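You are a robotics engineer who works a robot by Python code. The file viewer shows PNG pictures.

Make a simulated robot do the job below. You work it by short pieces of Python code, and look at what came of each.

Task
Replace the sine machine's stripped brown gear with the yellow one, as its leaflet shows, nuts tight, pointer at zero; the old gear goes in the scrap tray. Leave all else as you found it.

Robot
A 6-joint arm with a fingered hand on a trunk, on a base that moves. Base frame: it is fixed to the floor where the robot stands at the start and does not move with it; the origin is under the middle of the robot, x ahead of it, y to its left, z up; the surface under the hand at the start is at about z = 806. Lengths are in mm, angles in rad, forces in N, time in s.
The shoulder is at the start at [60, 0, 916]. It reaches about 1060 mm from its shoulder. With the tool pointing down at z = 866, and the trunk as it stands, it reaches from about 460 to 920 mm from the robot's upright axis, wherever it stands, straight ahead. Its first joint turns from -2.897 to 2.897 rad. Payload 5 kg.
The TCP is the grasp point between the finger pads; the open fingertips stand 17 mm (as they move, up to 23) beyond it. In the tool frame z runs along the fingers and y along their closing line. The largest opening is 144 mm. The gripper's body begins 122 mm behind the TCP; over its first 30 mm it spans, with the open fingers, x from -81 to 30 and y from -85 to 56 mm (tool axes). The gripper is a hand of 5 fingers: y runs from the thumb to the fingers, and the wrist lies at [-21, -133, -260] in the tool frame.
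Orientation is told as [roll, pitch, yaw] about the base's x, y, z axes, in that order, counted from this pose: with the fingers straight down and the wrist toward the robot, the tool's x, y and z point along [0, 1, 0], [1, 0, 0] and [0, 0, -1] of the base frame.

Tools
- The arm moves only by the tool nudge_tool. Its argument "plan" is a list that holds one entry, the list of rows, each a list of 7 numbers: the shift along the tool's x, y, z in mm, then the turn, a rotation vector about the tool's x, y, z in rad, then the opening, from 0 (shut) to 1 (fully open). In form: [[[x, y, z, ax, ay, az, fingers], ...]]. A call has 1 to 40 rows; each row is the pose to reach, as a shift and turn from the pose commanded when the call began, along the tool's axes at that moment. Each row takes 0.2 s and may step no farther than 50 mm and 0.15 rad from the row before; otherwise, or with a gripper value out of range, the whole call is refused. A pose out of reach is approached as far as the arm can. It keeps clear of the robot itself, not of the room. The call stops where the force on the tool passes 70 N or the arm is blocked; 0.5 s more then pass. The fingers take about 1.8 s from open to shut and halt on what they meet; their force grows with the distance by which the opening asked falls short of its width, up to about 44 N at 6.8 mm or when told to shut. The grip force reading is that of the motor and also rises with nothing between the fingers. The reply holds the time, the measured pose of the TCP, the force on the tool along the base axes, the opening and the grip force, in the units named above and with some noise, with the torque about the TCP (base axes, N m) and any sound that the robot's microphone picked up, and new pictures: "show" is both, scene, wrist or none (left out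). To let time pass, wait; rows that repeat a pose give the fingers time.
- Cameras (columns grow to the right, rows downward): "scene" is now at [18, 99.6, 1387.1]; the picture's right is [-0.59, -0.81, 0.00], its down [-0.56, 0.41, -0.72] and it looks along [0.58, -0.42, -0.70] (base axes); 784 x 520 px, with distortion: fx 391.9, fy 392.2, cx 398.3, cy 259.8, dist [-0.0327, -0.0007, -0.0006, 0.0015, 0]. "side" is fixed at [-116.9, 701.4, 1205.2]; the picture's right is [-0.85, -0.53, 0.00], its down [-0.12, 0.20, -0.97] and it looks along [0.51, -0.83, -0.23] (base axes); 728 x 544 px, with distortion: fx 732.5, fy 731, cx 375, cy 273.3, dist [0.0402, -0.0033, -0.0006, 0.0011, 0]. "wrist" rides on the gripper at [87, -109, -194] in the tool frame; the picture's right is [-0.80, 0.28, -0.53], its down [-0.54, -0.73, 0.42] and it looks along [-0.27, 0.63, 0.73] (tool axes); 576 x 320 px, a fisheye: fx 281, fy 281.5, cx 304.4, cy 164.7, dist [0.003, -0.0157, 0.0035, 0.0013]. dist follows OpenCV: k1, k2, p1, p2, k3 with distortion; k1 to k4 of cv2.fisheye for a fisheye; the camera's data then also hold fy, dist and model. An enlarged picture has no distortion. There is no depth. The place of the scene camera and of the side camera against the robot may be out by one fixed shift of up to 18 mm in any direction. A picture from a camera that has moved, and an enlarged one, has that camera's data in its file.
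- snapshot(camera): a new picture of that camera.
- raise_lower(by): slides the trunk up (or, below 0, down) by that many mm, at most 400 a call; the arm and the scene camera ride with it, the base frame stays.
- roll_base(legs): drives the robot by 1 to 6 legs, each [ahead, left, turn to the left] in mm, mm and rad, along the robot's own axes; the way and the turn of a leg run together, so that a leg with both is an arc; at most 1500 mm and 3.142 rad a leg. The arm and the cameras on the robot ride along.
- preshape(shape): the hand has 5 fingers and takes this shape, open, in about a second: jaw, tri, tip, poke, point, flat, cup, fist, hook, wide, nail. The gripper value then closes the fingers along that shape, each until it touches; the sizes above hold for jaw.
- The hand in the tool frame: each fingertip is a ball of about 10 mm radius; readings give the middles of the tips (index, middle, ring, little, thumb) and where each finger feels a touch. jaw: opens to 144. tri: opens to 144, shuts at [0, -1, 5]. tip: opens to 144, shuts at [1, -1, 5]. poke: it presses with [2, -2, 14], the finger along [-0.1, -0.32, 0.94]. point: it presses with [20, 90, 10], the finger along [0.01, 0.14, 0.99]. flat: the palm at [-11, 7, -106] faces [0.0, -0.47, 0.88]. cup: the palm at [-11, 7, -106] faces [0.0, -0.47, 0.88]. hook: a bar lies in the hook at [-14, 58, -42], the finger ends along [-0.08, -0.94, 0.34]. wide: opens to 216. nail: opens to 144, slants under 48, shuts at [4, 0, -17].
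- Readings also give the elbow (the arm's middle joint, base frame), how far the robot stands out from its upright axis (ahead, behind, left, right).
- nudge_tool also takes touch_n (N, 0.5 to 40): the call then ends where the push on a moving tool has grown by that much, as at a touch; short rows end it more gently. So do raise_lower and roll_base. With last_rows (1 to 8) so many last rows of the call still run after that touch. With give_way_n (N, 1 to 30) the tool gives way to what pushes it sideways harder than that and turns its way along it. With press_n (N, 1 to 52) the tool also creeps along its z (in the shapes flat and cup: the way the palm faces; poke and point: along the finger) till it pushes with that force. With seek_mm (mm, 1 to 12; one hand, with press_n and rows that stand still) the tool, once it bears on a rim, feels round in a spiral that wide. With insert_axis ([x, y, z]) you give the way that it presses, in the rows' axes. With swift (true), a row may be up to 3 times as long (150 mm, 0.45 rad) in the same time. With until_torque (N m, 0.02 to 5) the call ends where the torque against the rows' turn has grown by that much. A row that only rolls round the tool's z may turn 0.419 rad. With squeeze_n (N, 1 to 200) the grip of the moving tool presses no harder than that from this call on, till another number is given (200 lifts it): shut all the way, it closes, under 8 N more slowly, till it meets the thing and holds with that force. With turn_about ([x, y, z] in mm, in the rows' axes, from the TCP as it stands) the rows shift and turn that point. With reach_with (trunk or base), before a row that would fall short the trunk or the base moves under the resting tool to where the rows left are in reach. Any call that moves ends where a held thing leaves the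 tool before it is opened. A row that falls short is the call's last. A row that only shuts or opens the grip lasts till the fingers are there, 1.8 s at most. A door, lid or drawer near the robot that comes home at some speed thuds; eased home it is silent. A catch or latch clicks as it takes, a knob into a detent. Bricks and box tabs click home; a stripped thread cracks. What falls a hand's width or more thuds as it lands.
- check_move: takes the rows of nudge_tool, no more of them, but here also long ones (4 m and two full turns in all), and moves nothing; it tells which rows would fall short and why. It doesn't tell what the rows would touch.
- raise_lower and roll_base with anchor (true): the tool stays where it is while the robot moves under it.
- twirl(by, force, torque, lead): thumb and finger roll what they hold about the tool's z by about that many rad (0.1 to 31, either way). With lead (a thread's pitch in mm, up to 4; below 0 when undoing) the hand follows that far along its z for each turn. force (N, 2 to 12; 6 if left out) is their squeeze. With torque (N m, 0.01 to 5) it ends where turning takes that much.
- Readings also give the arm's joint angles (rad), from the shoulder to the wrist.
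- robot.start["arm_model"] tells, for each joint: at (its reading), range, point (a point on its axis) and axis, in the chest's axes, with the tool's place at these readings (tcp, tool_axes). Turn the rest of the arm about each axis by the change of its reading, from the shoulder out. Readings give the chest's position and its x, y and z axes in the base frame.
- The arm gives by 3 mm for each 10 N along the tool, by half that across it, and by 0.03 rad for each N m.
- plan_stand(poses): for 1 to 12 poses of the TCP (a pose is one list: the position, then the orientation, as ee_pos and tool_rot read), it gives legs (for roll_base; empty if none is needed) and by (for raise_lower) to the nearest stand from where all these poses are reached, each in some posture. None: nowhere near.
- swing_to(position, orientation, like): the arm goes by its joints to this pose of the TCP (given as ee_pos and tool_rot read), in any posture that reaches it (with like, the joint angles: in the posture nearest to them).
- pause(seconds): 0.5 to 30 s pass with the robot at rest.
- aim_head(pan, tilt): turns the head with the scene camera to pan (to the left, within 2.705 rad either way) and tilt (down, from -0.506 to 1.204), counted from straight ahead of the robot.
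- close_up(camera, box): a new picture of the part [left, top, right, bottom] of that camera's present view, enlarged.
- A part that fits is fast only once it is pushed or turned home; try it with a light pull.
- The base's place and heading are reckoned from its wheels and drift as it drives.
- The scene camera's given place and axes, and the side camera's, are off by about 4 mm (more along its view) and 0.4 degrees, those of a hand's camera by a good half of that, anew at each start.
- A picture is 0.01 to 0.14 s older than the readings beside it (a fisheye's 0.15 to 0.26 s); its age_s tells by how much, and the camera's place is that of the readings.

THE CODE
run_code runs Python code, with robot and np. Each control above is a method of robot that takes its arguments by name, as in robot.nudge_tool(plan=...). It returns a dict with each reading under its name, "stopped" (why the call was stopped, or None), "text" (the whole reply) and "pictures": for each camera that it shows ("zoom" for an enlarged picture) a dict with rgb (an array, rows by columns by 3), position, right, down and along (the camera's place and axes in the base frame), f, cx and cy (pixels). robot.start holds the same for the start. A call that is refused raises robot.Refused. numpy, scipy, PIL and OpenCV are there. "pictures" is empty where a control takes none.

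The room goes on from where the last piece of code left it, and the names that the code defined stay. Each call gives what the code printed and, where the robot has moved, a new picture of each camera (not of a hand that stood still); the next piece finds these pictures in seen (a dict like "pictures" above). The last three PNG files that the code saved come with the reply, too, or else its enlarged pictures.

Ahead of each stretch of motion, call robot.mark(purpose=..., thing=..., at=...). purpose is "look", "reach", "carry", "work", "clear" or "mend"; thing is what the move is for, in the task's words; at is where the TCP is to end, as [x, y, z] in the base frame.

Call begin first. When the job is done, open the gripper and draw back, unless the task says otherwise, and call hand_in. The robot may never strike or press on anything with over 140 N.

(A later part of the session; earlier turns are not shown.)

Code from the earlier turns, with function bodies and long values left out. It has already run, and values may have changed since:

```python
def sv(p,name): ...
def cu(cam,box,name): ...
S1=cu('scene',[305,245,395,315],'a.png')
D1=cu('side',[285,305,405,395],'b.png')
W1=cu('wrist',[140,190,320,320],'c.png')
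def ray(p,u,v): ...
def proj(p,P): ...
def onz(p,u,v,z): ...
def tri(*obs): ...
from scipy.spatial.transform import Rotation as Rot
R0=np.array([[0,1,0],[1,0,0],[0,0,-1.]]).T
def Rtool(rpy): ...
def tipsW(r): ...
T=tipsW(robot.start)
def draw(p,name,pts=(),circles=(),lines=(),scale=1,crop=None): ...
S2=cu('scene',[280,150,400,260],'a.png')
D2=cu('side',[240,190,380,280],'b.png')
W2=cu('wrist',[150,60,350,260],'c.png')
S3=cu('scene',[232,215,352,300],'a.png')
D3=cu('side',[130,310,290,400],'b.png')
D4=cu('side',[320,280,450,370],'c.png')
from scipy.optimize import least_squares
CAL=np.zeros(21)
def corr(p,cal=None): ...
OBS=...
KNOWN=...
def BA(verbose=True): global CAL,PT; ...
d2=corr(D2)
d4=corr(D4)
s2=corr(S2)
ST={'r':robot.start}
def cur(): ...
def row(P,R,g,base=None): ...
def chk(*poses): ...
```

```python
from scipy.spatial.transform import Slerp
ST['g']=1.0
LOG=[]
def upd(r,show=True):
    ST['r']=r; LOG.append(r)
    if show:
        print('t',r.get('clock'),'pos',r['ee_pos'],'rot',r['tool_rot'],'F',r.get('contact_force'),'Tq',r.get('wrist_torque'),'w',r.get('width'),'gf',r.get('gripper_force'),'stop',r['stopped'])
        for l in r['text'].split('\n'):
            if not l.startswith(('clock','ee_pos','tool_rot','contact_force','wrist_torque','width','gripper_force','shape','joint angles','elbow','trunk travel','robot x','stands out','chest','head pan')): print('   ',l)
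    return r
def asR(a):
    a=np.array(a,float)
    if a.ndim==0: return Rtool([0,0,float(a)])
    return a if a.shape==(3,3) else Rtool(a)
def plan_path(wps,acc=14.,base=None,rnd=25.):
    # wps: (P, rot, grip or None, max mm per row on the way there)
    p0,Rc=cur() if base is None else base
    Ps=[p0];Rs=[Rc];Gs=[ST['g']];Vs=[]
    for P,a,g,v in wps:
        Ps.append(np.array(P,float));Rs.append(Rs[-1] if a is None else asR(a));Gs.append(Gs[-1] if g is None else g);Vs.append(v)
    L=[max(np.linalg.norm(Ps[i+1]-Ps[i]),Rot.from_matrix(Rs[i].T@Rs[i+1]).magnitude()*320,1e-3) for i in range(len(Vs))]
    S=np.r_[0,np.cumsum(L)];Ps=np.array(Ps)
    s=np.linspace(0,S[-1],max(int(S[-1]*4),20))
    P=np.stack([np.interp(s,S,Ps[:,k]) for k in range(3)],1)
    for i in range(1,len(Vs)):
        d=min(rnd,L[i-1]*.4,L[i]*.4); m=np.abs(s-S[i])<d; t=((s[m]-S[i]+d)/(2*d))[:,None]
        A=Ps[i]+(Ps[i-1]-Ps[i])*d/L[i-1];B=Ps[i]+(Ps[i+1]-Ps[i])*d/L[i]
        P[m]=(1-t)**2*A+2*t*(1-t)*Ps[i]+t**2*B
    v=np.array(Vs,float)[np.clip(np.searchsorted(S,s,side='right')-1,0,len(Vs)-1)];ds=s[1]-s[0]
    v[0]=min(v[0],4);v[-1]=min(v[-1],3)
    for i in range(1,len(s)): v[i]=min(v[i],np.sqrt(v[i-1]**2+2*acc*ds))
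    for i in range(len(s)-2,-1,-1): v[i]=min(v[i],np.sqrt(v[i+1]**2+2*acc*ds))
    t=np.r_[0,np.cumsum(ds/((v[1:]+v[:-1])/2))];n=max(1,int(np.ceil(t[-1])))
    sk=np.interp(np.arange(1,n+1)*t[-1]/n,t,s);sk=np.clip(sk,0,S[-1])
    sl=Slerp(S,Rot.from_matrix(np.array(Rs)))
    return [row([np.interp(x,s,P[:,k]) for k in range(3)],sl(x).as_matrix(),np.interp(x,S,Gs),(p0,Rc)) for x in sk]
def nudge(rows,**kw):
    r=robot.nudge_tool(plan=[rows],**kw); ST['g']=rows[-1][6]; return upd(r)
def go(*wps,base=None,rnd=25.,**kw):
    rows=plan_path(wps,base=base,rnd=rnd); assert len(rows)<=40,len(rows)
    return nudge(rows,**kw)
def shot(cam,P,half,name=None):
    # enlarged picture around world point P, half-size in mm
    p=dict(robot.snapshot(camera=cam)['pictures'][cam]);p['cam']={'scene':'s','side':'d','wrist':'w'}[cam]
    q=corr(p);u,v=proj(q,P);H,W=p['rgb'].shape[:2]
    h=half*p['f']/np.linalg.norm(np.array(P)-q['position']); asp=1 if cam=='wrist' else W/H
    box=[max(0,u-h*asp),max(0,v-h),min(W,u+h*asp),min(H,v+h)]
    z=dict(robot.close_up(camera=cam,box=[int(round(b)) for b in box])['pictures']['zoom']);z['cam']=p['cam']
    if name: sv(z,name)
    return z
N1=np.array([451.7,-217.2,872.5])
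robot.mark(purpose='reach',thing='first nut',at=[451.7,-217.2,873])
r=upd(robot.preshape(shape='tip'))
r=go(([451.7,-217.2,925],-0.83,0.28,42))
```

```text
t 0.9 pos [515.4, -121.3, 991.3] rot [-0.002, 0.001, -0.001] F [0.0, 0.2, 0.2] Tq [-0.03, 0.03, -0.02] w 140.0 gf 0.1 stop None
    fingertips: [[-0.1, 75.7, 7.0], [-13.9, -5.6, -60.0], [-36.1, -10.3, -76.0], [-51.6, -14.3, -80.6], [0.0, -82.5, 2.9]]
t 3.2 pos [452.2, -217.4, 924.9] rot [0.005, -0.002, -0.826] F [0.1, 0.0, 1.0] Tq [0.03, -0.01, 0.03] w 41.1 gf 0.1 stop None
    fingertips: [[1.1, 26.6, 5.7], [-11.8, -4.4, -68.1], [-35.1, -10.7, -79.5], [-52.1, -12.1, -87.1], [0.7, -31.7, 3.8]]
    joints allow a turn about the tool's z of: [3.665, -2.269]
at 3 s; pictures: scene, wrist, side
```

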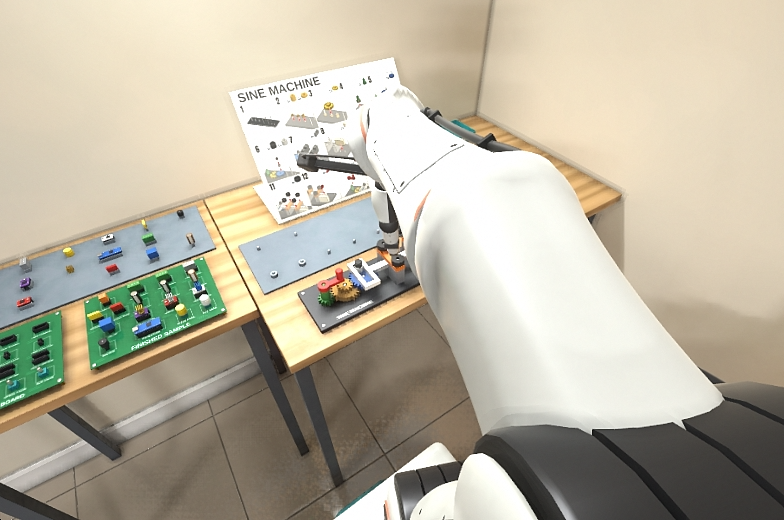

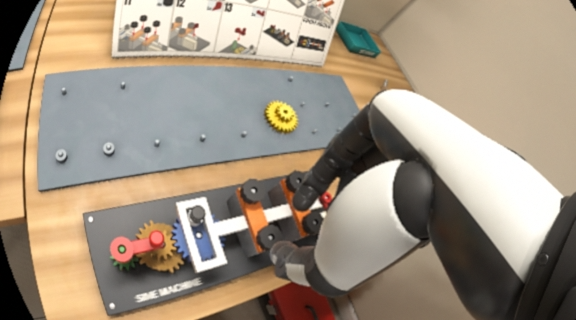

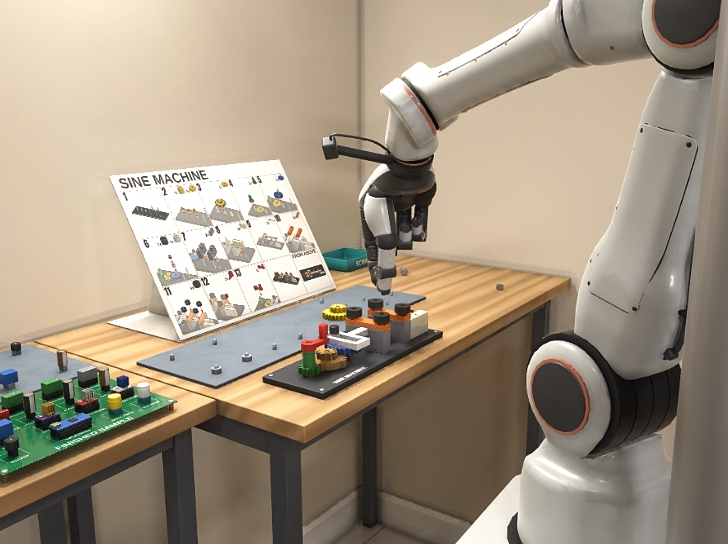

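```python
def cuw(box,name,cam='wrist'):
    p=dict(cu(cam,box,name));p['cam']={'scene':'s','side':'d','wrist':'w'}[cam];return p
W3=cuw([220,150,350,280],'a.png')
W4=cuw([80,175,225,320],'b.png')
W5=cuw([30,55,190,215],'c.png')
for p in (W3,W4,W5):
    print({n:np.round(proj(corr(p),P),1).tolist() for n,P in PT.items() if 0<proj(corr(p),P).min() and proj(corr(p),P).max()<576})
```

```text
{'nut1': [241.3, 362.2], 'nut2': [172.3, 163.4], 'nut4': [356.1, 127.1]}
{'green': [267.5, 238.5], 'cap': [508.6, 126.3], 'handle': [389.1, 195.1], 'yokeFL': [494.8, 277.1], 'rivBL': [153.4, 166.1], 'rivFL': [185.5, 431.3], 'baseBL': [121.0, 152.8], 'brown': [399.8, 213.8], 'blue': [506.4, 180.9]}
{'green': [409.3, 546.6], 'handle': [501.4, 513.7], 'rivBL': [323.0, 491.7], 'm1': [213.0, 198.1], 'm2': [414.3, 212.9], 'c1': [220.5, 349.7], 'c2': [385.8, 339.4], 'm3': [508.4, 334.2], 'matBL': [117.7, 144.2], 'matFL': [115.7, 439.8], 'baseBL': [298.5, 481.7], 'brown': [509.5, 527.9]}
at 3 s; pictures: a.png, b.png, c.png
```

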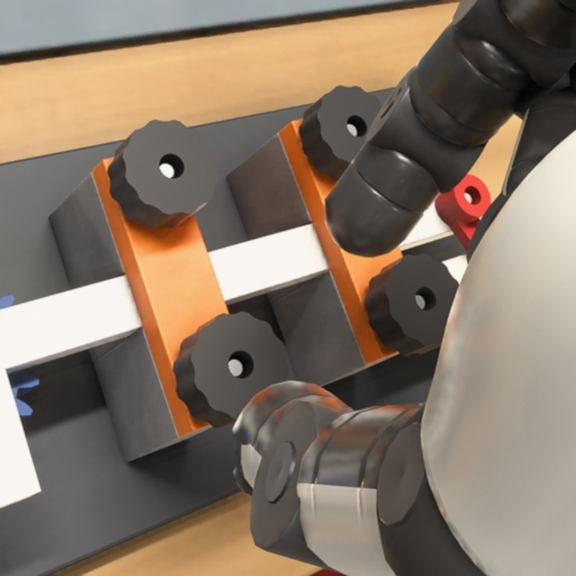

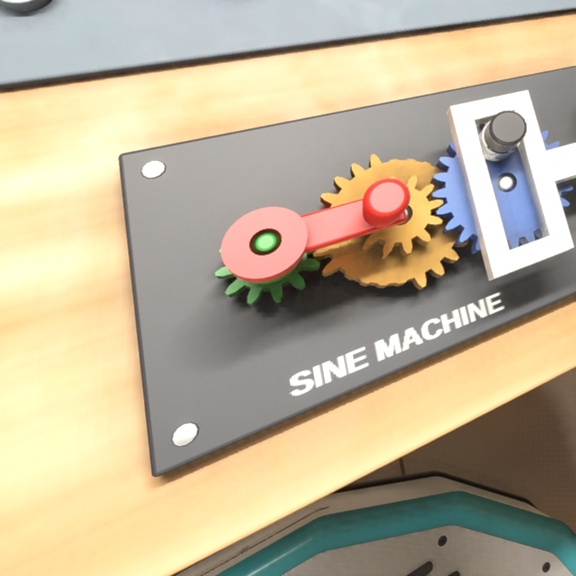

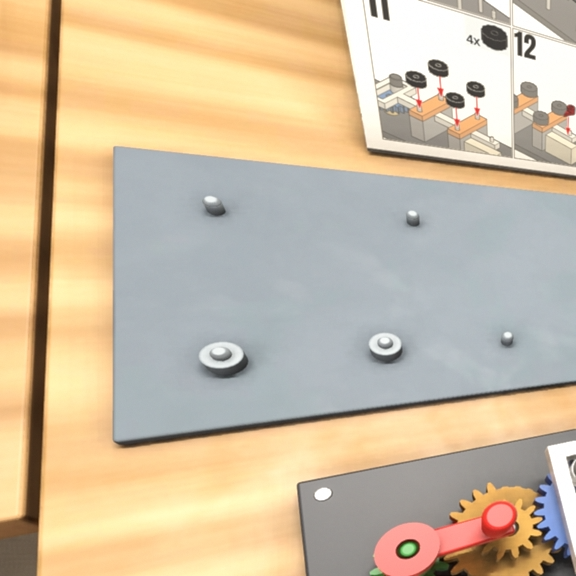

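```python
W6=cuw([230,60,350,180],'a.png')
D5=cuw([200,160,320,260],'b.png','side')
W7=cuw([290,0,400,110],'c.png')
for p in (W6,):
    print({n:np.round(proj(corr(p),P),1).tolist() for n,P in PT.items() if 0<proj(corr(p),P).min() and proj(corr(p),P).max()<576})
```

```text
{'yel': [273.3, 267.1]}
at 3 s; pictures: a.png, b.png, c.png
```

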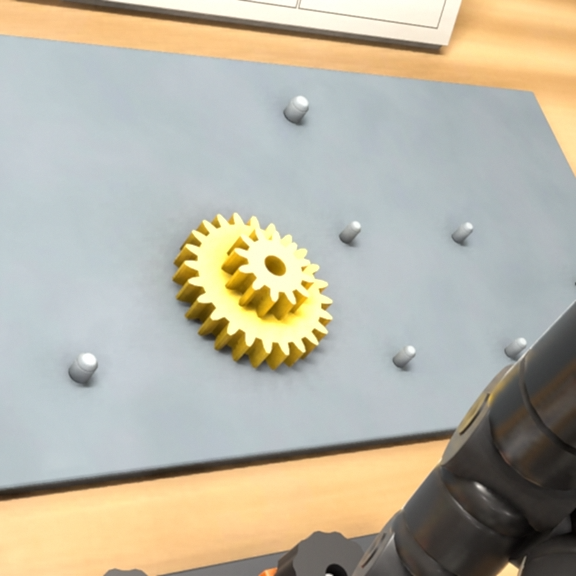

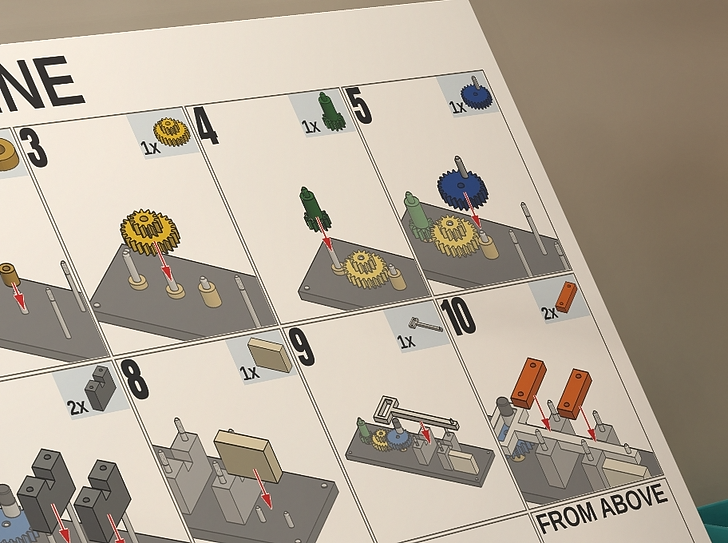

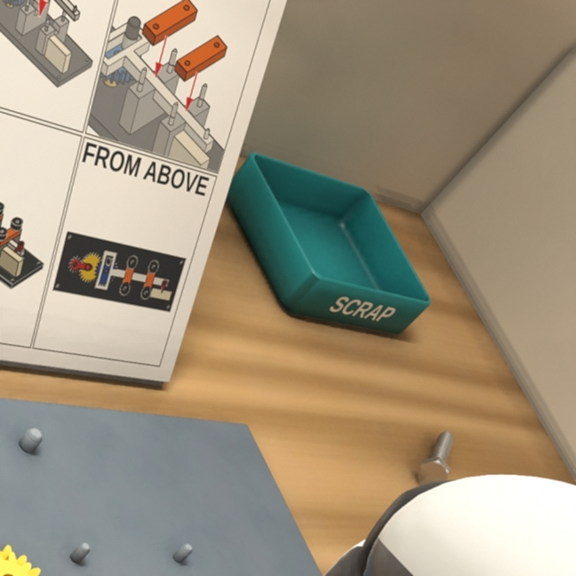

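```python
def add(n,*o): OBS.setdefault(n,[]).extend(o)
add('nut1',(W3,240,364));add('nut2',(W3,171,166));add('nut4',(W3,357,126));add('nut3',(W3,426,298),(D4,462,160))
add('green',(W4,266,241),(W5,408,549));add('cap',(W4,508,128));add('handle',(W4,386.5,197));add('yokeFL',(W4,492,279))
add('rivBL',(W4,153,168),(W5,322,493));add('rivFL',(W4,185,433));add('baseBL',(W4,119,155),(W5,297,483));add('blue',(W4,507,182))
add('m1',(W5,210,201));add('m2',(W5,413,214));add('c1',(W5,218,351));add('c2',(W5,385,341));add('m3',(W5,507,335));add('matBL',(W5,114,146));add('matFL',(W5,114,441))
add('yel',(W6,275,265));add('m5',(W6,88,360),(S2,573,380));add('m6',(W6,301,102),(D4,7,123))
add('n1',(W6,355,225),(D4,142,148));add('n2',(W6,468,226),(D4,245,110));add('n3',(W6,410,350),(D4,376,134));add('n4',(W6,522,342),(D4,401,83))
add('matBR',(W6,532,92),(D4,212,47),(W7,245,424))
add('trayFL',(W7,316,279),(D2,568,399));add('trayFR',(W7,429,301),(D2,707,362));add('trayBR',(W7,366,189),(D2,545,339))
BA()
```

```text
cal [ 5.47 -2.64 -6.04] [ 0.62  0.48 -2.94] [ 0.1   0.11 -0.14] [-1.23  0.38  4.03] [-0.28 -0.16 -0.15] [ 1.31  0.23 -1.49] [-0.06 -0.07  0.08] cost 147.6567015006195
green [484.03 -74.94 861.37] [1.33 2.37 0.08 1.77 0.49 0.28 0.55]
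cap [ 497.97 -156.5   861.72] [0.58 0.1  0.93 0.58 0.47]
handle [ 482.32 -107.61  880.2 ] [0.73 0.32 1.68 0.62 0.81]
nut1 [ 451.79 -216.41  872.77] [0.33 0.34 1.   0.19 0.28]
yokeFL [ 444.75 -137.9   848.43] [2.08 0.26 3.19 0.28 1.44]
rivBL [531.07 -47.71 812.84] [0.7  0.41 0.27 0.59 0.63 0.85 0.18]
rivFL [439.5  -43.99 813.14] [0.36 1.07 0.3 ]
m1 [704.69 -26.51 816.45] [0.77 0.28 0.31 1.51]
m2 [ 701.51 -113.2   815.89] [0.28 0.34 0.26 0.39]
c1 [610.32 -22.42 819.71] [1.06 0.46 0.41 0.86 0.53]
c2 [607.78 -84.1  819.52] [0.9  1.2  0.43 1.04 0.47]
m3 [ 605.27 -145.67  816.28] [0.35 0.18 0.45 1.15 0.12 0.57]
matBL [746.01   5.78 806.83] [0.46 0.21 0.84 0.82]
matFL [577.48  13.15 807.23] [0.76 0.26 1.36 0.62]
baseBL [539.04 -39.85 811.97] [0.99 0.34 0.59 0.48 0.19 0.36]
nut2 [ 503.55 -218.72  872.47] [0.6  0.36 0.51 0.49]
nut4 [ 500.79 -278.34  872.67] [0.7  0.2  0.69]
yel [ 622.2  -344.11  827.56] [1.14 0.59 0.56 1.04]
brown [ 481.47 -114.81  838.21] [0. 0.]
blue [ 480.47 -156.17  837.22] [0.61 0.14 1.02]
nut3 [ 449.34 -276.64  872.38] [0.56 0.59]
m5 [ 600.38 -269.37  815.48] [0.11 0.18]
m6 [ 703.45 -404.38  814.6 ] [0.64 0.6 ]
n1 [ 645.14 -401.28  815.41] [0.22 0.2 ]
n2 [ 643.12 -462.17  814.77] [0.66 0.57]
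n3 [ 579.85 -379.83  835.29] [  3.75 104.85]
n4 [ 574.98 -451.94  836.54] [35.62  2.41]
matBR [ 725.85 -566.58  802.88] [1.23 0.43 0.53]
trayFL [ 809.71 -656.87  831.6 ] [1.69 1.22]
trayFR [ 821.35 -792.24  822.66] [1.28 0.75]
trayBR [ 923.87 -806.08  819.66] [0.8  0.56]
[ 0.17 -0.48  0.81 -0.49  1.17 -1.18 -0.1   0.51  0.75  0.05  2.5  -0.58 -1.26  0.14 -0.3  -0.33 -0.38  0.37]
at 3 s; pictures: none, as the robot has not moved
```

```python
OBS.pop('n3');OBS['n4']=[(W6,522,342),(D4,376,134)]
BA()
w3=corr(W3);w4=corr(W4)
for n,uv,z in [('strapFL top',(192,430),857),('strapBL top',(104,160),857),('guideFL bot',(128,461),812.3),('guideBL bot',(49,216),812.3),('pointer',(471,196),862)]:
    print(n,onz(w3,*uv,z))
print('strap FL',tri((corr(D4),354,277),(corr(S1),738,183),(corr(D1),594,129)))
print('guide FL top',tri((corr(D4),354,306),(corr(S1),737,203),(corr(D1),594,160)))
print('guide FL bot',tri((corr(D4),354,434),(corr(S1),738,295),(corr(D1),594,296),(w3,128,461)))
print('yoke FL bot',tri((corr(D4),207,414),(corr(S1),510,338),(corr(D1),436,275)))
print('yoke FR',tri((corr(D4),279,346),(corr(S1),619,262),(corr(D1),513,201),(w4,572,247)))
print('yoke BL',tri((corr(S1),371,143),(corr(W1),399,249),(w4,450,105)))
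print('yoke BR',tri((corr(S1),477,96),(corr(W1),454,281),(w4,528,90)))
C=[(PT[n],13) for n in ('nut1','nut2','nut3','nut4')]
draw(w3,'a.png',circles=C+[(PT[n],3) for n in ('nut1','nut2','nut3','nut4')],scale=1.6)
draw(corr(D4),'b.png',circles=C+[(PT[n]-[0,0,12],13) for n in ('nut1','nut2','nut3','nut4')],scale=1.6)
```

```text
cal [ 6.23 -2.89 -7.  ] [ 0.7   0.23 -3.21] [ 0.11  0.11 -0.18] [-1.28  0.67  3.63] [-0.21 -0.13 -0.22] [ 1.37  0.32 -1.25] [-0.08 -0.09  0.08] cost 28.09540263750808
green [483.89 -75.   861.6 ] [1.38 2.21 0.11 1.74 0.51 0.34 0.57]
cap [ 497.73 -156.35  862.14] [0.53 0.09 0.92 0.6  0.5 ]
handle [ 482.18 -107.59  880.46] [0.69 0.21 1.67 0.6  0.65]
nut1 [ 451.6  -216.1   873.31] [0.41 0.16 0.91 0.29 0.58]
yokeFL [ 444.62 -137.86  848.82] [1.97 0.27 3.28 0.3  1.54]
rivBL [530.86 -47.8  813.08] [0.75 0.45 0.3  0.54 0.66 0.83 0.17]
rivFL [439.39 -44.09 813.38] [0.43 1.12 0.32]
m1 [704.31 -26.6  816.55] [0.72 0.27 0.34 1.47]
m2 [ 700.99 -113.14  816.19] [0.17 0.42 0.32 0.44]
c1 [610.06 -22.54 819.84] [1.06 0.46 0.41 0.86 0.54]
c2 [607.44 -84.13 819.77] [0.83 1.27 0.43 1.04 0.51]
m3 [ 604.84 -145.52  816.71] [0.38 0.16 0.48 1.19 0.11 0.47]
matBL [745.6    5.66 806.89] [0.41 0.2  0.88 0.77]
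matFL [577.25  13.   807.34] [0.61 0.27 1.33 0.66]
baseBL [538.82 -39.95 812.17] [0.89 0.32 0.58 0.46 0.2  0.36]
nut2 [ 503.23 -218.35  873.04] [0.61 0.31 0.47 0.39]
nut4 [ 500.39 -277.72  873.38] [0.62 0.06 0.39]
yel [ 621.25 -343.04  828.59] [0.97 0.62 0.52 0.79]
brown [ 481.29 -114.79  838.56] [0.04 0.04]
blue [ 480.28 -156.05  837.65] [0.6  0.14 1.03]
nut3 [ 449.12 -276.08  873.05] [0.08 0.09]
m5 [ 599.73 -268.77  816.25] [0.07 0.11]
m6 [ 701.86 -402.61  815.95] [0.63 0.59]
n1 [ 643.85 -399.63  816.72] [0.01 0.01]
n2 [ 641.63 -459.99  816.3 ] [0.22 0.19]
n4 [ 586.5  -457.04  816.78] [0.45 0.39]
matBR [ 723.37 -562.96  804.97] [0.82 0.01 0.9 ]
trayFL [ 805.52 -650.9   834.29] [2.05 1.45]
trayFR [ 816.31 -784.19  825.91] [0.37 0.26]
trayBR [ 916.44 -795.55  823.59] [1.13 0.78]
[ 0.17 -0.59  0.83 -0.59  1.2  -1.16 -0.08  0.58  0.77  0.15  2.57 -0.45 -1.21  0.24 -0.27 -0.45 -0.33  0.25]
strapFL top [ 442.31 -206.42  857.  ]
strapBL top [ 513.32 -209.92  857.  ]
guideFL bot [ 442.07 -207.47  812.3 ]
guideBL bot [ 513.56 -210.04  812.3 ]
pointer [ 472.53 -316.97  862.  ]
strap FL (array([ 441.08, -204.87,  858.42]), array([0.5 , 0.63, 0.3 ]))
guide FL top (array([ 441.47, -205.24,  850.19]), array([0.3 , 0.19, 0.22]))
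guide FL bot (array([ 442.24, -206.72,  813.43]), array([0.05, 0.34, 0.14, 0.32]))
yoke FL bot (array([ 444.96, -138.36,  839.09]), array([0.09, 0.07, 0.12]))
yoke FR (array([ 443.47, -170.2 ,  848.63]), array([0.24, 0.34, 0.18, 0.49]))
yoke BL (array([ 516.61, -141.39,  848.01]), array([0.23, 0.53, 0.39]))
yoke BR (array([ 514.67, -173.56,  849.04]), array([0.43, 0.32, 0.15]))
at 3 s; pictures: a.png, b.png
```

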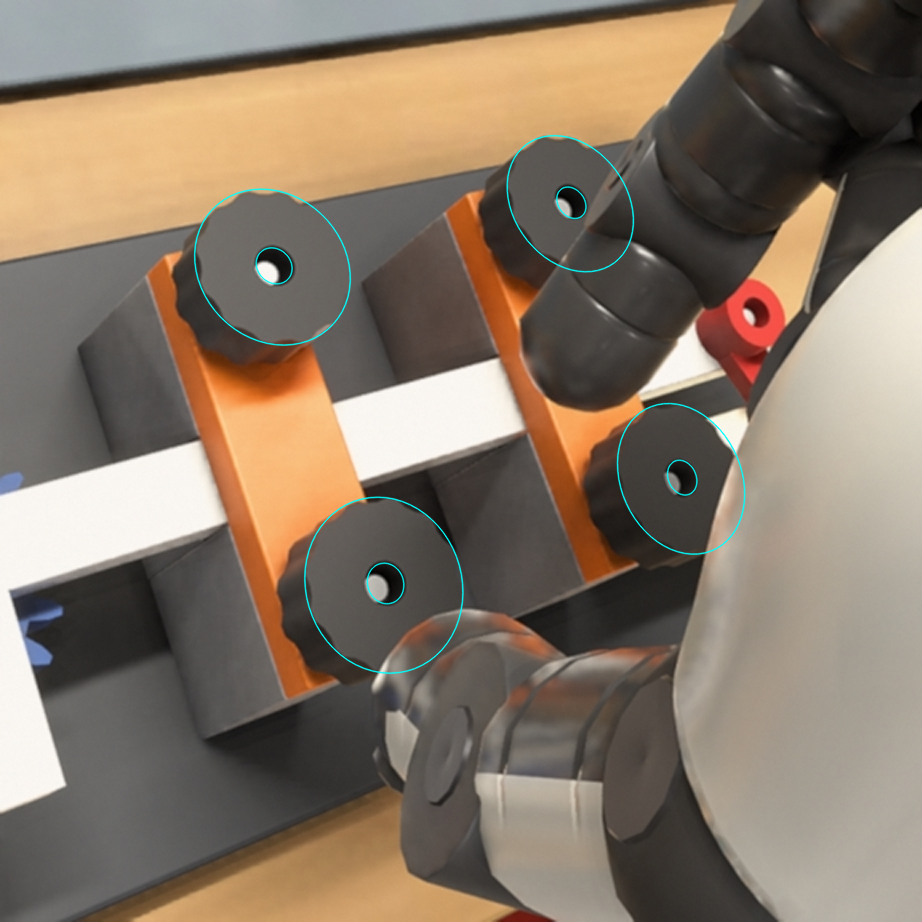

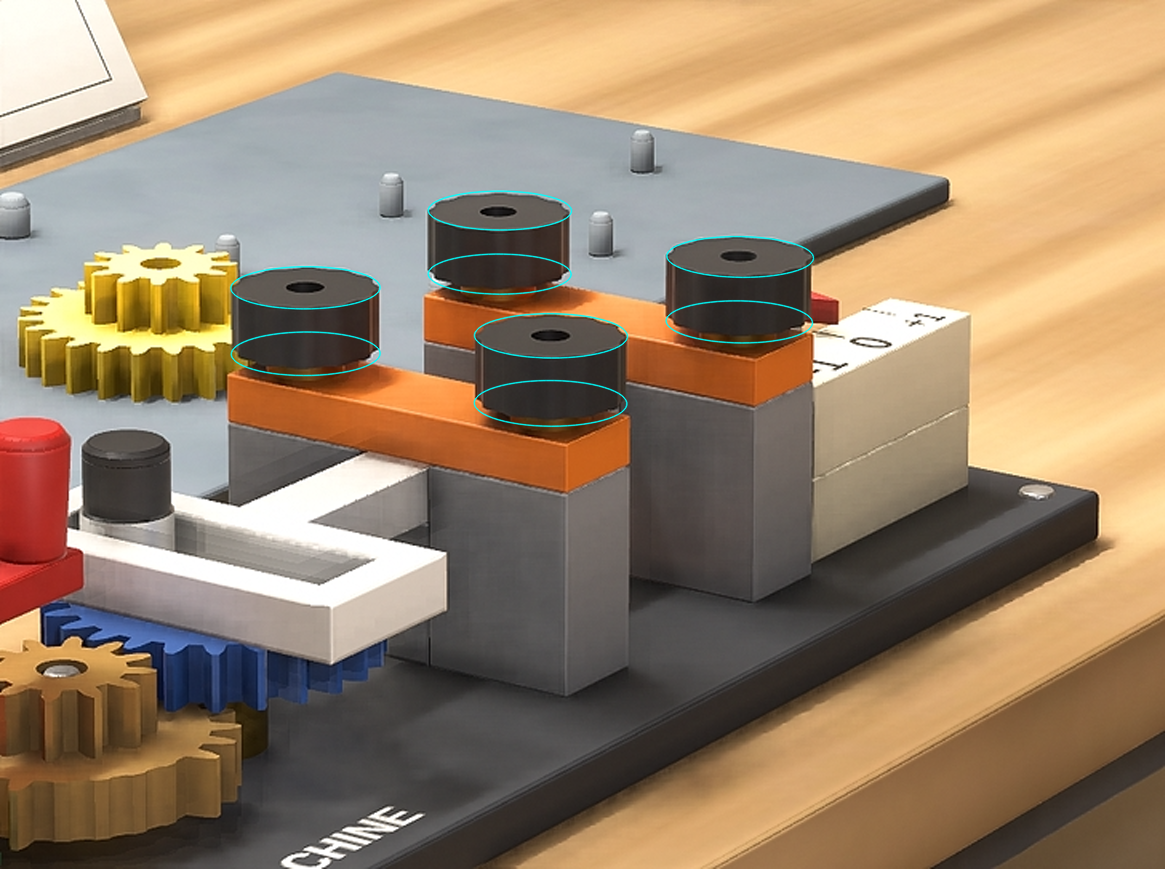

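```python
CP=np.array([1.,-2.,4.8])
def tcp(C,yaw,c=None): return np.array(C,float)-asR(yaw)@(CP if c is None else np.array(c))
NUT={i:np.r_[PT['nut%d'%i][:2],869.] for i in (1,2,3,4)}
YN=-0.83
P=tcp(NUT[1],YN);print(P)
robot.mark(purpose='reach',thing='first nut',at=P.tolist())
r=go((P+[0,0,20],YN,0.26,25),(P,YN,0.25,10))
print(tipsW(r)[[0,4]])
a=shot('wrist',NUT[1],45);b=shot('side',NUT[1],35)
Tt=tipsW(r)[[0,4]]
draw(corr(a),'a.png',Tt,[(PT['nut1'],13)],scale=1.3);draw(corr(b),'b.png',Tt,[(PT['nut1'],13)])
```

```text
[ 452.21 -218.25  873.8 ]
t 4.8 pos [451.0, -216.5, 872.8] rot [-0.003, 0.003, -0.834] F [-0.3, 0.1, -0.7] Tq [0.0, -0.01, -0.01] w 36.6 gf 0.0 stop None
    fingertips: [[0.8, 27.4, 6.3], [-12.3, -5.6, -67.4], [-36.0, -10.2, -79.2], [-52.3, -12.4, -87.4], [0.0, -30.1, 4.3]]
    joints allow a turn about the tool's z of: [3.491, -0.175]
[[ 469.98 -236.25  866.42]
 [ 430.76 -194.21  868.59]]
at 5 s; pictures: scene, wrist, side, a.png, b.png
```

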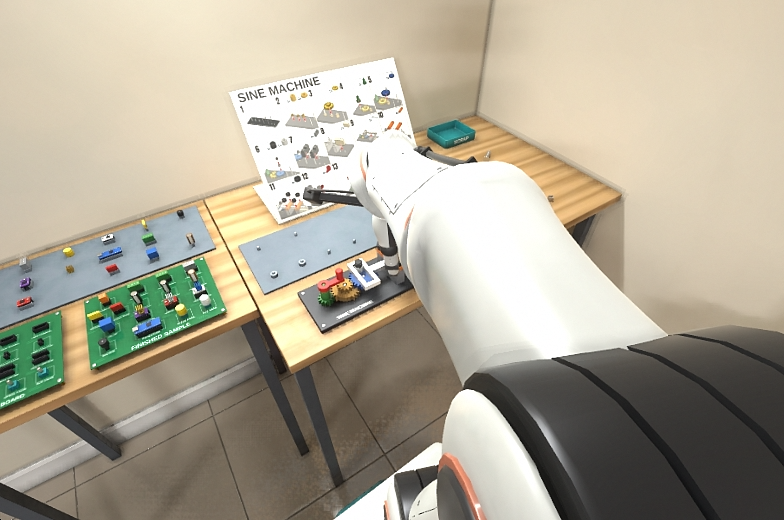

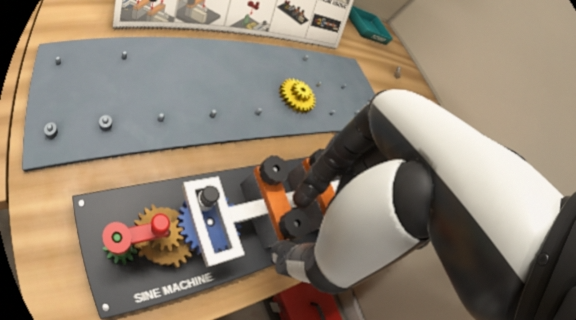

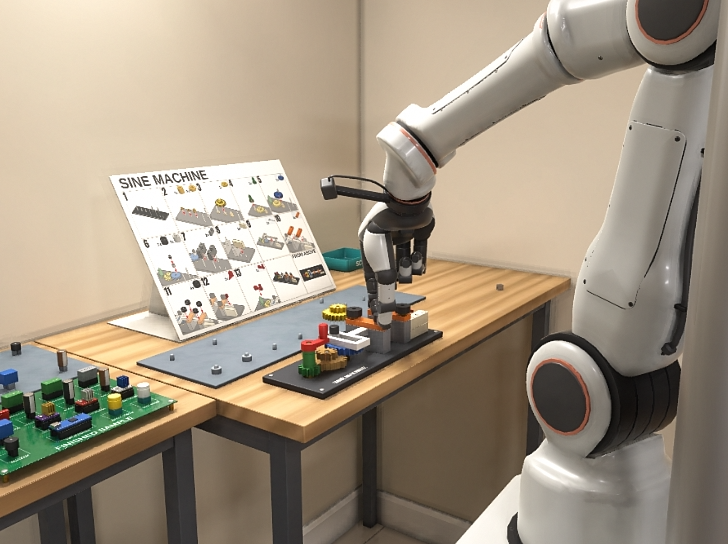

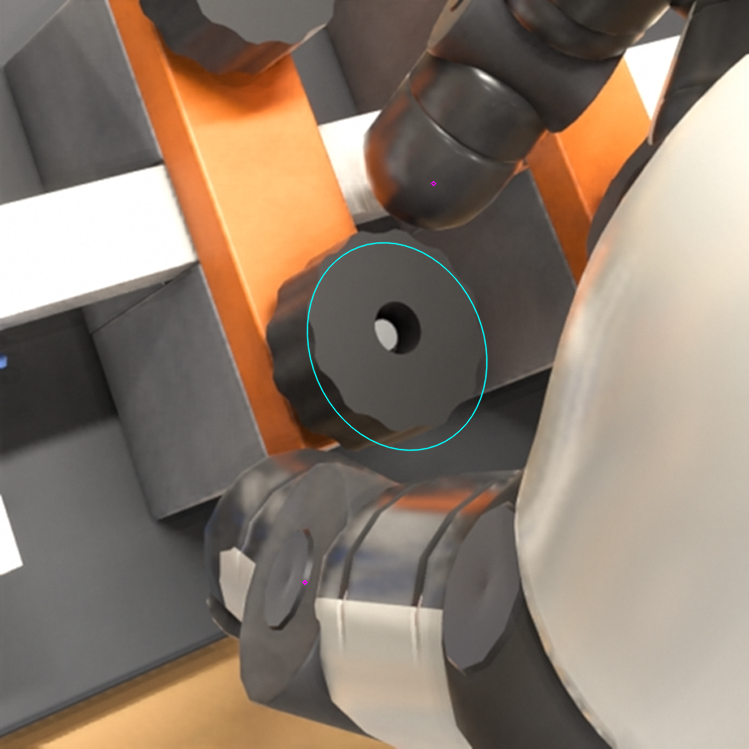

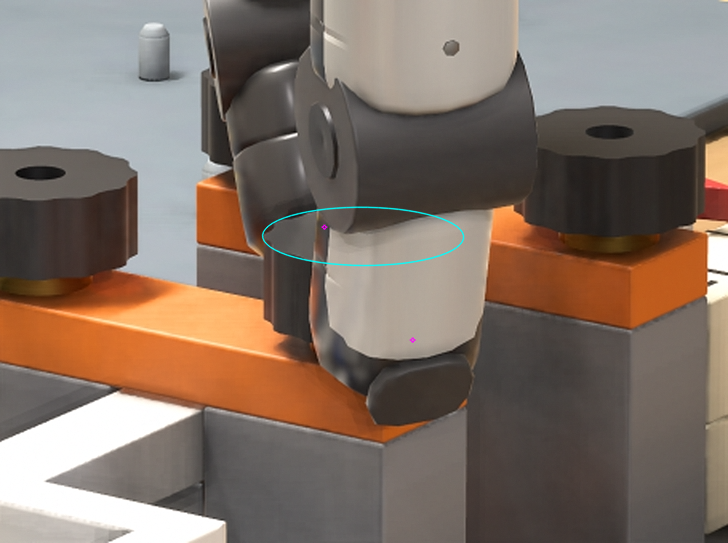

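```python
print(r['text'])
for i in range(4):
    s=robot.snapshot(camera='wrist'); print(s.keys() if i==0 else '',s.get('ee_pos'),s.get('tool_rot'),s['pictures']['wrist']['position'],s['pictures']['wrist']['along'],s['pictures']['wrist']['age_s'])
print(s['text'])
print(a['position'],a['along'],a['age_s'])
for l in LOG: print(l['joint angles'],l['chest position'],l['robot x, y, heading'])
a=shot('wrist',NUT[1],45);draw(corr(a),'a.png',Tt,[(PT['nut1'],13),(PT['nut2'],13)],scale=1.3)
```

```text
clock: 4.8
ee_pos: [451.0, -216.5, 872.8]
tool_rot: [-0.003, 0.003, -0.834]
contact_force: [-0.3, 0.1, -0.7]
wrist_torque: [0.0, -0.01, -0.01]
width: 36.6
gripper_force: 0.0
shape: tip
fingertips: [[0.8, 27.4, 6.3], [-12.3, -5.6, -67.4], [-36.0, -10.2, -79.2], [-52.3, -12.4, -87.4], [0.0, -30.1, 4.3]]
joint angles: [0.435, -0.321, 0.0, 2.307, -0.609, 0.693, 0.508]
elbow: [-7.0, 32.6, 1260.8]
joints allow a turn about the tool's z of: [3.491, -0.175]
trunk travel left (down, up): [-325.0, 265.0]
robot x, y, heading: [3.3, -1.7, -0.0]
stands out: [512.0, 319.0, 319.0, 319.0]
chest position: [-0.1, -0.4, 916.0]
chest axes: [[1.0, 0.0, -0.0002], [0.0, 1.0, -0.0001], [0.0002, 0.0001, 1.0]]
head pan, tilt: [-0.63, 0.77]
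dict_keys(['stopped', 'text', 'taken', 'pictures']) None None [ 444.7  -78.8 1068.7] [ 0.22 -0.64 -0.73] 0.174
 None None [ 444.7  -78.8 1068.7] [ 0.22 -0.64 -0.73] 0.174
 None None [ 444.7  -78.8 1068.7] [ 0.22 -0.64 -0.73] 0.174
 None None [ 444.7  -78.8 1068.7] [ 0.22 -0.64 -0.73] 0.174
taken
[ 444.7  -78.8 1068.7] [ 0.22 -0.64 -0.73] 0.174
[0.415, -0.281, 0.0, 1.984, 0.058, 1.004, -0.822] [0.0, -0.4, 916.0] [3.3, -1.7, -0.0]
[0.44, -0.367, 0.0, 2.217, -0.565, 0.826, 0.372] [-0.1, -0.4, 916.0] [3.3, -1.7, -0.0]
[0.435, -0.321, 0.0, 2.307, -0.609, 0.693, 0.508] [-0.1, -0.4, 916.0] [3.3, -1.7, -0.0]
at 5 s; pictures: a.png
```

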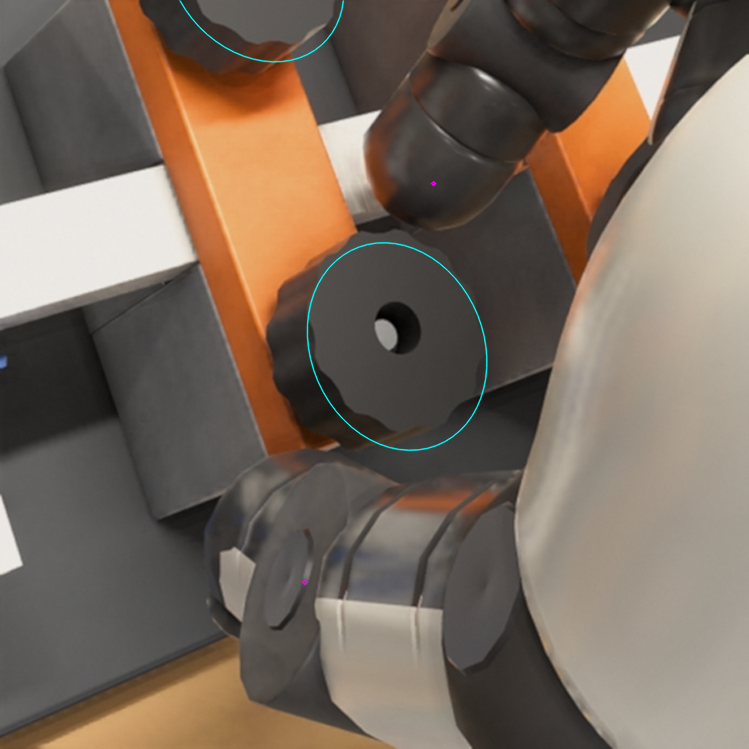

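```python
print(seen['wrist']['position'])
r=upd(robot.pause(seconds=0.5))
Tt=tipsW(r)[[0,4]];print(Tt,Tt.mean(0))
a=shot('wrist',NUT[1],45);draw(corr(a),'a.png',Tt,[(PT['nut1'],13),(PT['nut2'],13)],scale=1.3)
print(a['position'],np.array(r['ee_pos'])+Rtool(r['tool_rot'])@[87,-109,-194])
```

```text
[ 444.7  -78.8 1068.7]
t 5.3 pos [451.2, -216.5, 872.6] rot [-0.003, 0.002, -0.834] F [-0.3, -0.6, -0.1] Tq [0.02, 0.02, -0.01] w 36.6 gf 0.0 stop None
    mean force: [0.17, -0.3, -0.11]
    fingertips: [[0.8, 27.4, 6.3], [-12.3, -5.6, -67.4], [-36.0, -10.2, -79.2], [-52.3, -12.4, -87.4], [0.0, -30.1, 4.3]]
[[ 470.18 -236.26  866.24]
 [ 430.96 -194.21  868.36]] [ 450.57 -215.23  867.3 ]
[ 444.9  -78.7 1068.3] [ 443.09  -77.21 1066.56]
at 5 s; pictures: scene, wrist, side, a.png
```

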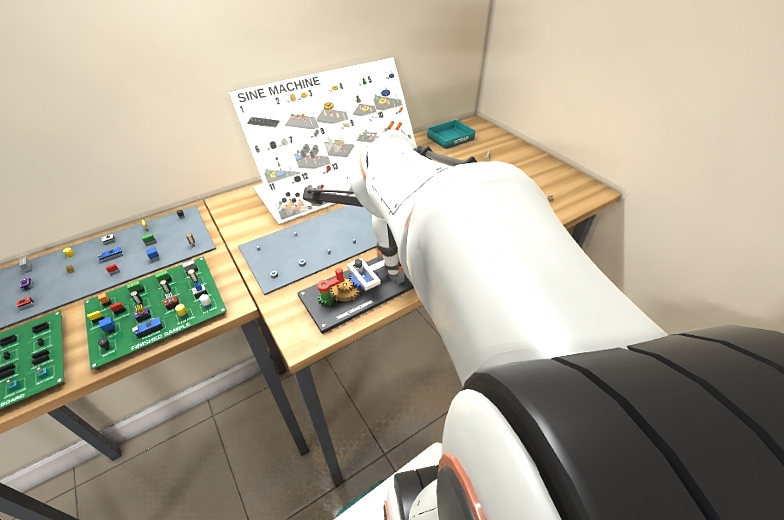

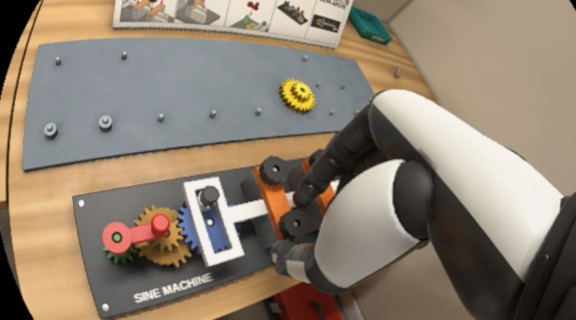

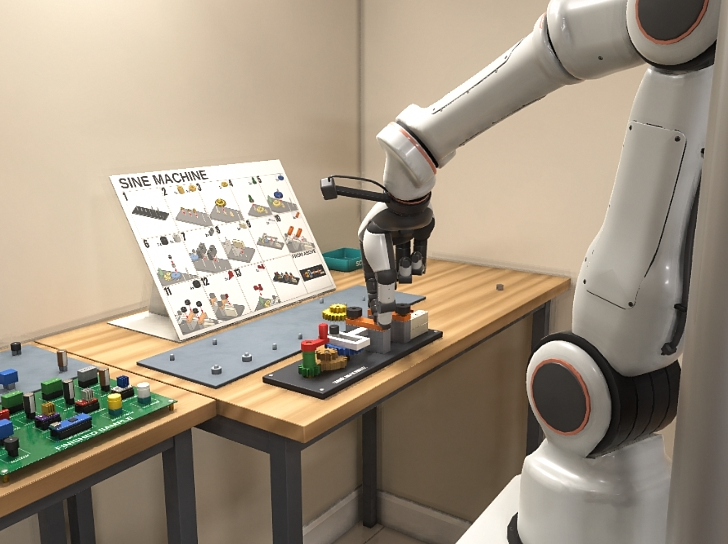

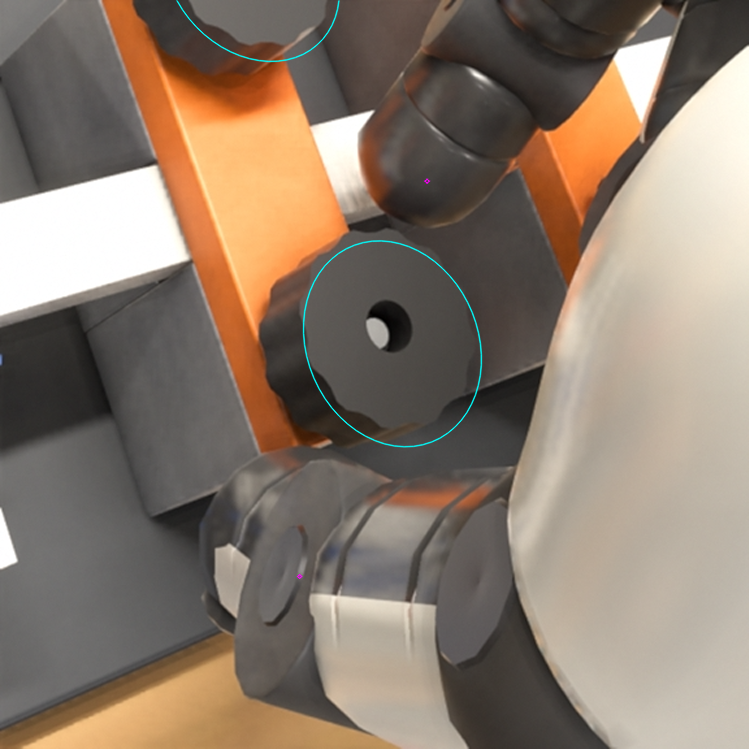

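```python
for rr,p in ((robot.start,W1),(LOG[1],W3),(ST['r'],a)):
    R=Rtool(rr['tool_rot']); print(R.T@(p['position']-np.array(rr['ee_pos'])),np.round(R.T@p['along']*1000),np.round(R.T@p['right']*1000))
W8=cuw([70,170,220,320],'a.png')
W9=cuw([30,45,190,205],'b.png')
W10=cuw([235,70,355,190],'c.png')
for p in (W8,W9,W10):
    print({n:np.round(proj(corr(p),P),1).tolist() for n,P in PT.items() if 0<proj(corr(p),P).min() and proj(corr(p),P).max()<576})
```

```text
[  86.2  -108.69 -194.39] [-269.  627.  731.] [-797.  283. -534.]
[  87.09 -109.69 -194.99] [-268.  626.  732.] [-798.  282. -533.]
[  87.34 -106.68 -195.75] [-266.  625.  734.] [-796.  286. -533.]
{'green': [289.2, 219.1], 'cap': [555.0, 100.7], 'handle': [427.8, 170.5], 'yokeFL': [541.9, 264.4], 'rivBL': [163.7, 140.1], 'rivFL': [198.5, 436.7], 'baseBL': [126.2, 125.2], 'brown': [437.6, 194.7], 'blue': [551.2, 161.0]}
{'green': [402.8, 554.4], 'handle': [514.1, 515.4], 'rivBL': [302.1, 491.0], 'm1': [171.8, 151.1], 'm2': [410.0, 183.3], 'c1': [176.9, 321.9], 'c2': [377.2, 319.4], 'm3': [517.0, 320.5], 'matBL': [57.4, 85.3], 'matFL': [44.6, 424.7], 'baseBL': [272.0, 479.0], 'brown': [521.9, 534.8]}
{'nut2': [209.8, 483.3], 'nut4': [430.9, 444.2], 'yel': [329.8, 115.8], 'm5': [129.7, 211.5], 'n1': [409.4, 81.7], 'n2': [526.4, 89.7]}
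at 5 s; pictures: a.png, b.png, c.png
```

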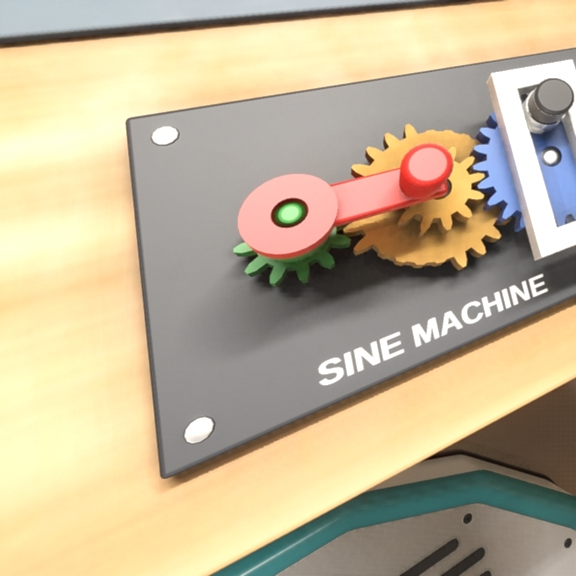

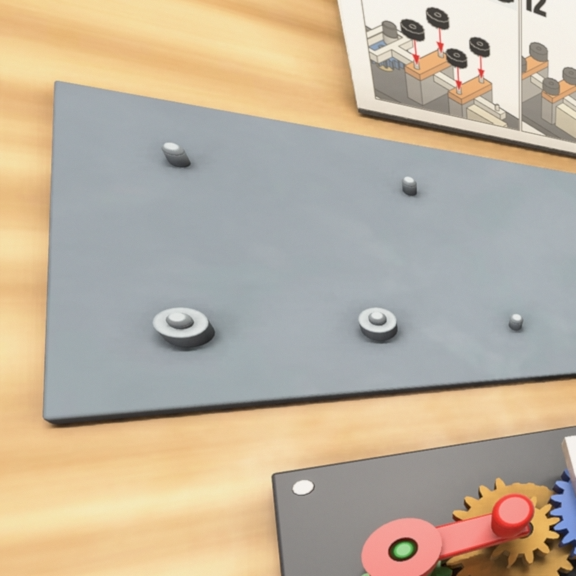

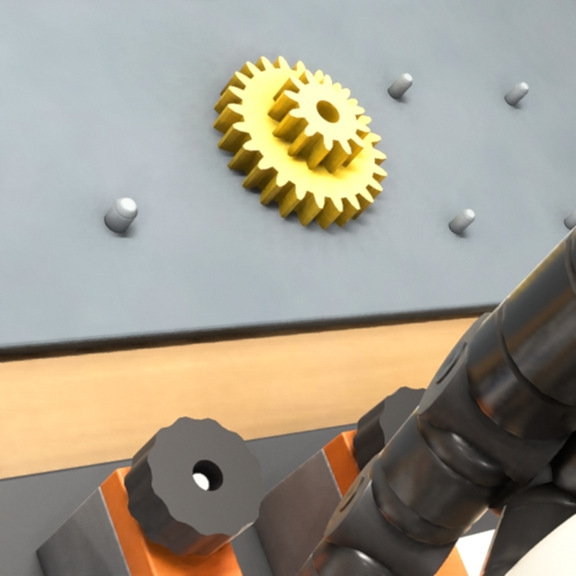

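```python
ob3=[('green',W8,289,214),('cap',W8,554,96),('handle',W8,427,163),('yokeFL',W8,539,259),('rivBL',W8,164,135),('rivFL',W8,199,429),('baseBL',W8,126,120),('blue',W8,551,157),
('green',W9,403,549),('rivBL',W9,303,487),('m1',W9,171,148),('m2',W9,409,181),('c1',W9,177,318),('c2',W9,377,317),('m3',W9,516,318),('matBL',W9,55,81),('matFL',W9,44,419),('baseBL',W9,272,475),
('nut2',W10,207,475),('yel',W10,328,111),('m5',W10,127,206),('n1',W10,407,79),('n2',W10,523,87),('nut1',a,389/1.3,326/1.3)]
def shifted(q,x):
    q=dict(q);q['position']=q['position']+x[:3];Rr=Rot.from_rotvec(x[3:]).as_matrix()
    for k in ('right','down','along'): q[k]=Rr@q[k]
    return q
def pnp(ob,rot=True):
    f=lambda x:np.concatenate([proj(shifted(corr(p),np.r_[x[:3],x[3:]*rot]),PT[n] if isinstance(n,str) else n)-[u,v] for n,p,u,v in ob])
    o=least_squares(f,np.zeros(6),x_scale=[1,1,1,.003,.003,.003]);return o.x,np.sqrt(np.mean(o.fun**2))
x,e=pnp(ob3);print(x[:3],x[3:]*1000,e); x,e=pnp(ob3,0);print(x[:3],e)
# forward kinematics from joint readings
AM=robot.start['arm_model']
def fk(q,rr):
    M=np.eye(4)
    for i in range(7):
        ax=np.array(AM['axis'][i]);
        if np.linalg.norm(ax)<.5: continue
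        Ri=Rot.from_rotvec(ax/np.linalg.norm(ax)*(q[i]-AM['at'][i])).as_matrix();p=np.array(AM['point'][i])
        Ti=np.eye(4);Ti[:3,:3]=Ri;Ti[:3,3]=p-Ri@p;M=M@Ti
    C=np.array(rr['chest axes']).T
    return C@(M[:3,:3]@AM['tcp']+M[:3,3])+rr['chest position'],C@M[:3,:3]@np.array(AM['tool_axes']).T
for rr in [robot.start]+LOG:
    P_,R_=fk(rr['joint angles'],rr);print(P_,rr['ee_pos'],Rot.from_matrix(R_@R0.T).as_euler('xyz')*1000,rr['tool_rot'])
```

```text
[-1.52  0.82  0.05] [-2.31  1.19 -0.64] 0.6805139445651102
[-1.85  0.12  0.06] 0.8472226111601827
[ 514.65 -121.97  991.58] [515.5, -121.2, 991.1] [-1.69 -1.41 -0.01] [0.0, 0.001, 0.0]
[ 515.11 -121.07  991.74] [515.4, -121.3, 991.3] [-0.09 -2.1  -1.19] [-0.002, 0.001, -0.001]
[ 451.76 -217.54  925.18] [452.2, -217.4, 924.9] [   6.68   -1.59 -827.44] [0.005, -0.002, -0.826]
[ 450.88 -218.18  873.79] [451.0, -216.5, 872.8] [  -2.79    4.01 -833.62] [-0.003, 0.003, -0.834]
[ 451.37 -218.28  874.02] [451.2, -216.5, 872.6] [  -1.52    2.5  -833.91] [-0.003, 0.002, -0.834]
at 5 s; pictures: none, as the robot has not moved
```

```python
robot.mark(purpose='work',thing='first nut: unscrew',at=[452.2,-218.2,880])
r=upd(robot.twirl(by=-6.28,force=8,lead=-2))
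a=shot('wrist',NUT[1],45,'a.png');b=shot('side',NUT[1],35,'b.png')
```

```text
t 62.7 pos [450.8, -219.8, 876.4] rot [-0.008, -0.002, -2.931] F [0.1, 0.6, 0.8] Tq [-0.03, -0.04, 0.03] w 27.2 gf 0.1 stop None
    mean force: [-0.01, -0.18, -0.22]
    fingertips: [[0.0, 25.8, 5.2], [-12.3, -5.6, -67.4], [-36.0, -10.2, -79.2], [-52.2, -10.2, -87.9], [-0.2, -26.2, 3.9]]
    fingers rolled: -6.283
    strokes: 5
at 63 s; pictures: scene, wrist, side, a.png, b.png
```

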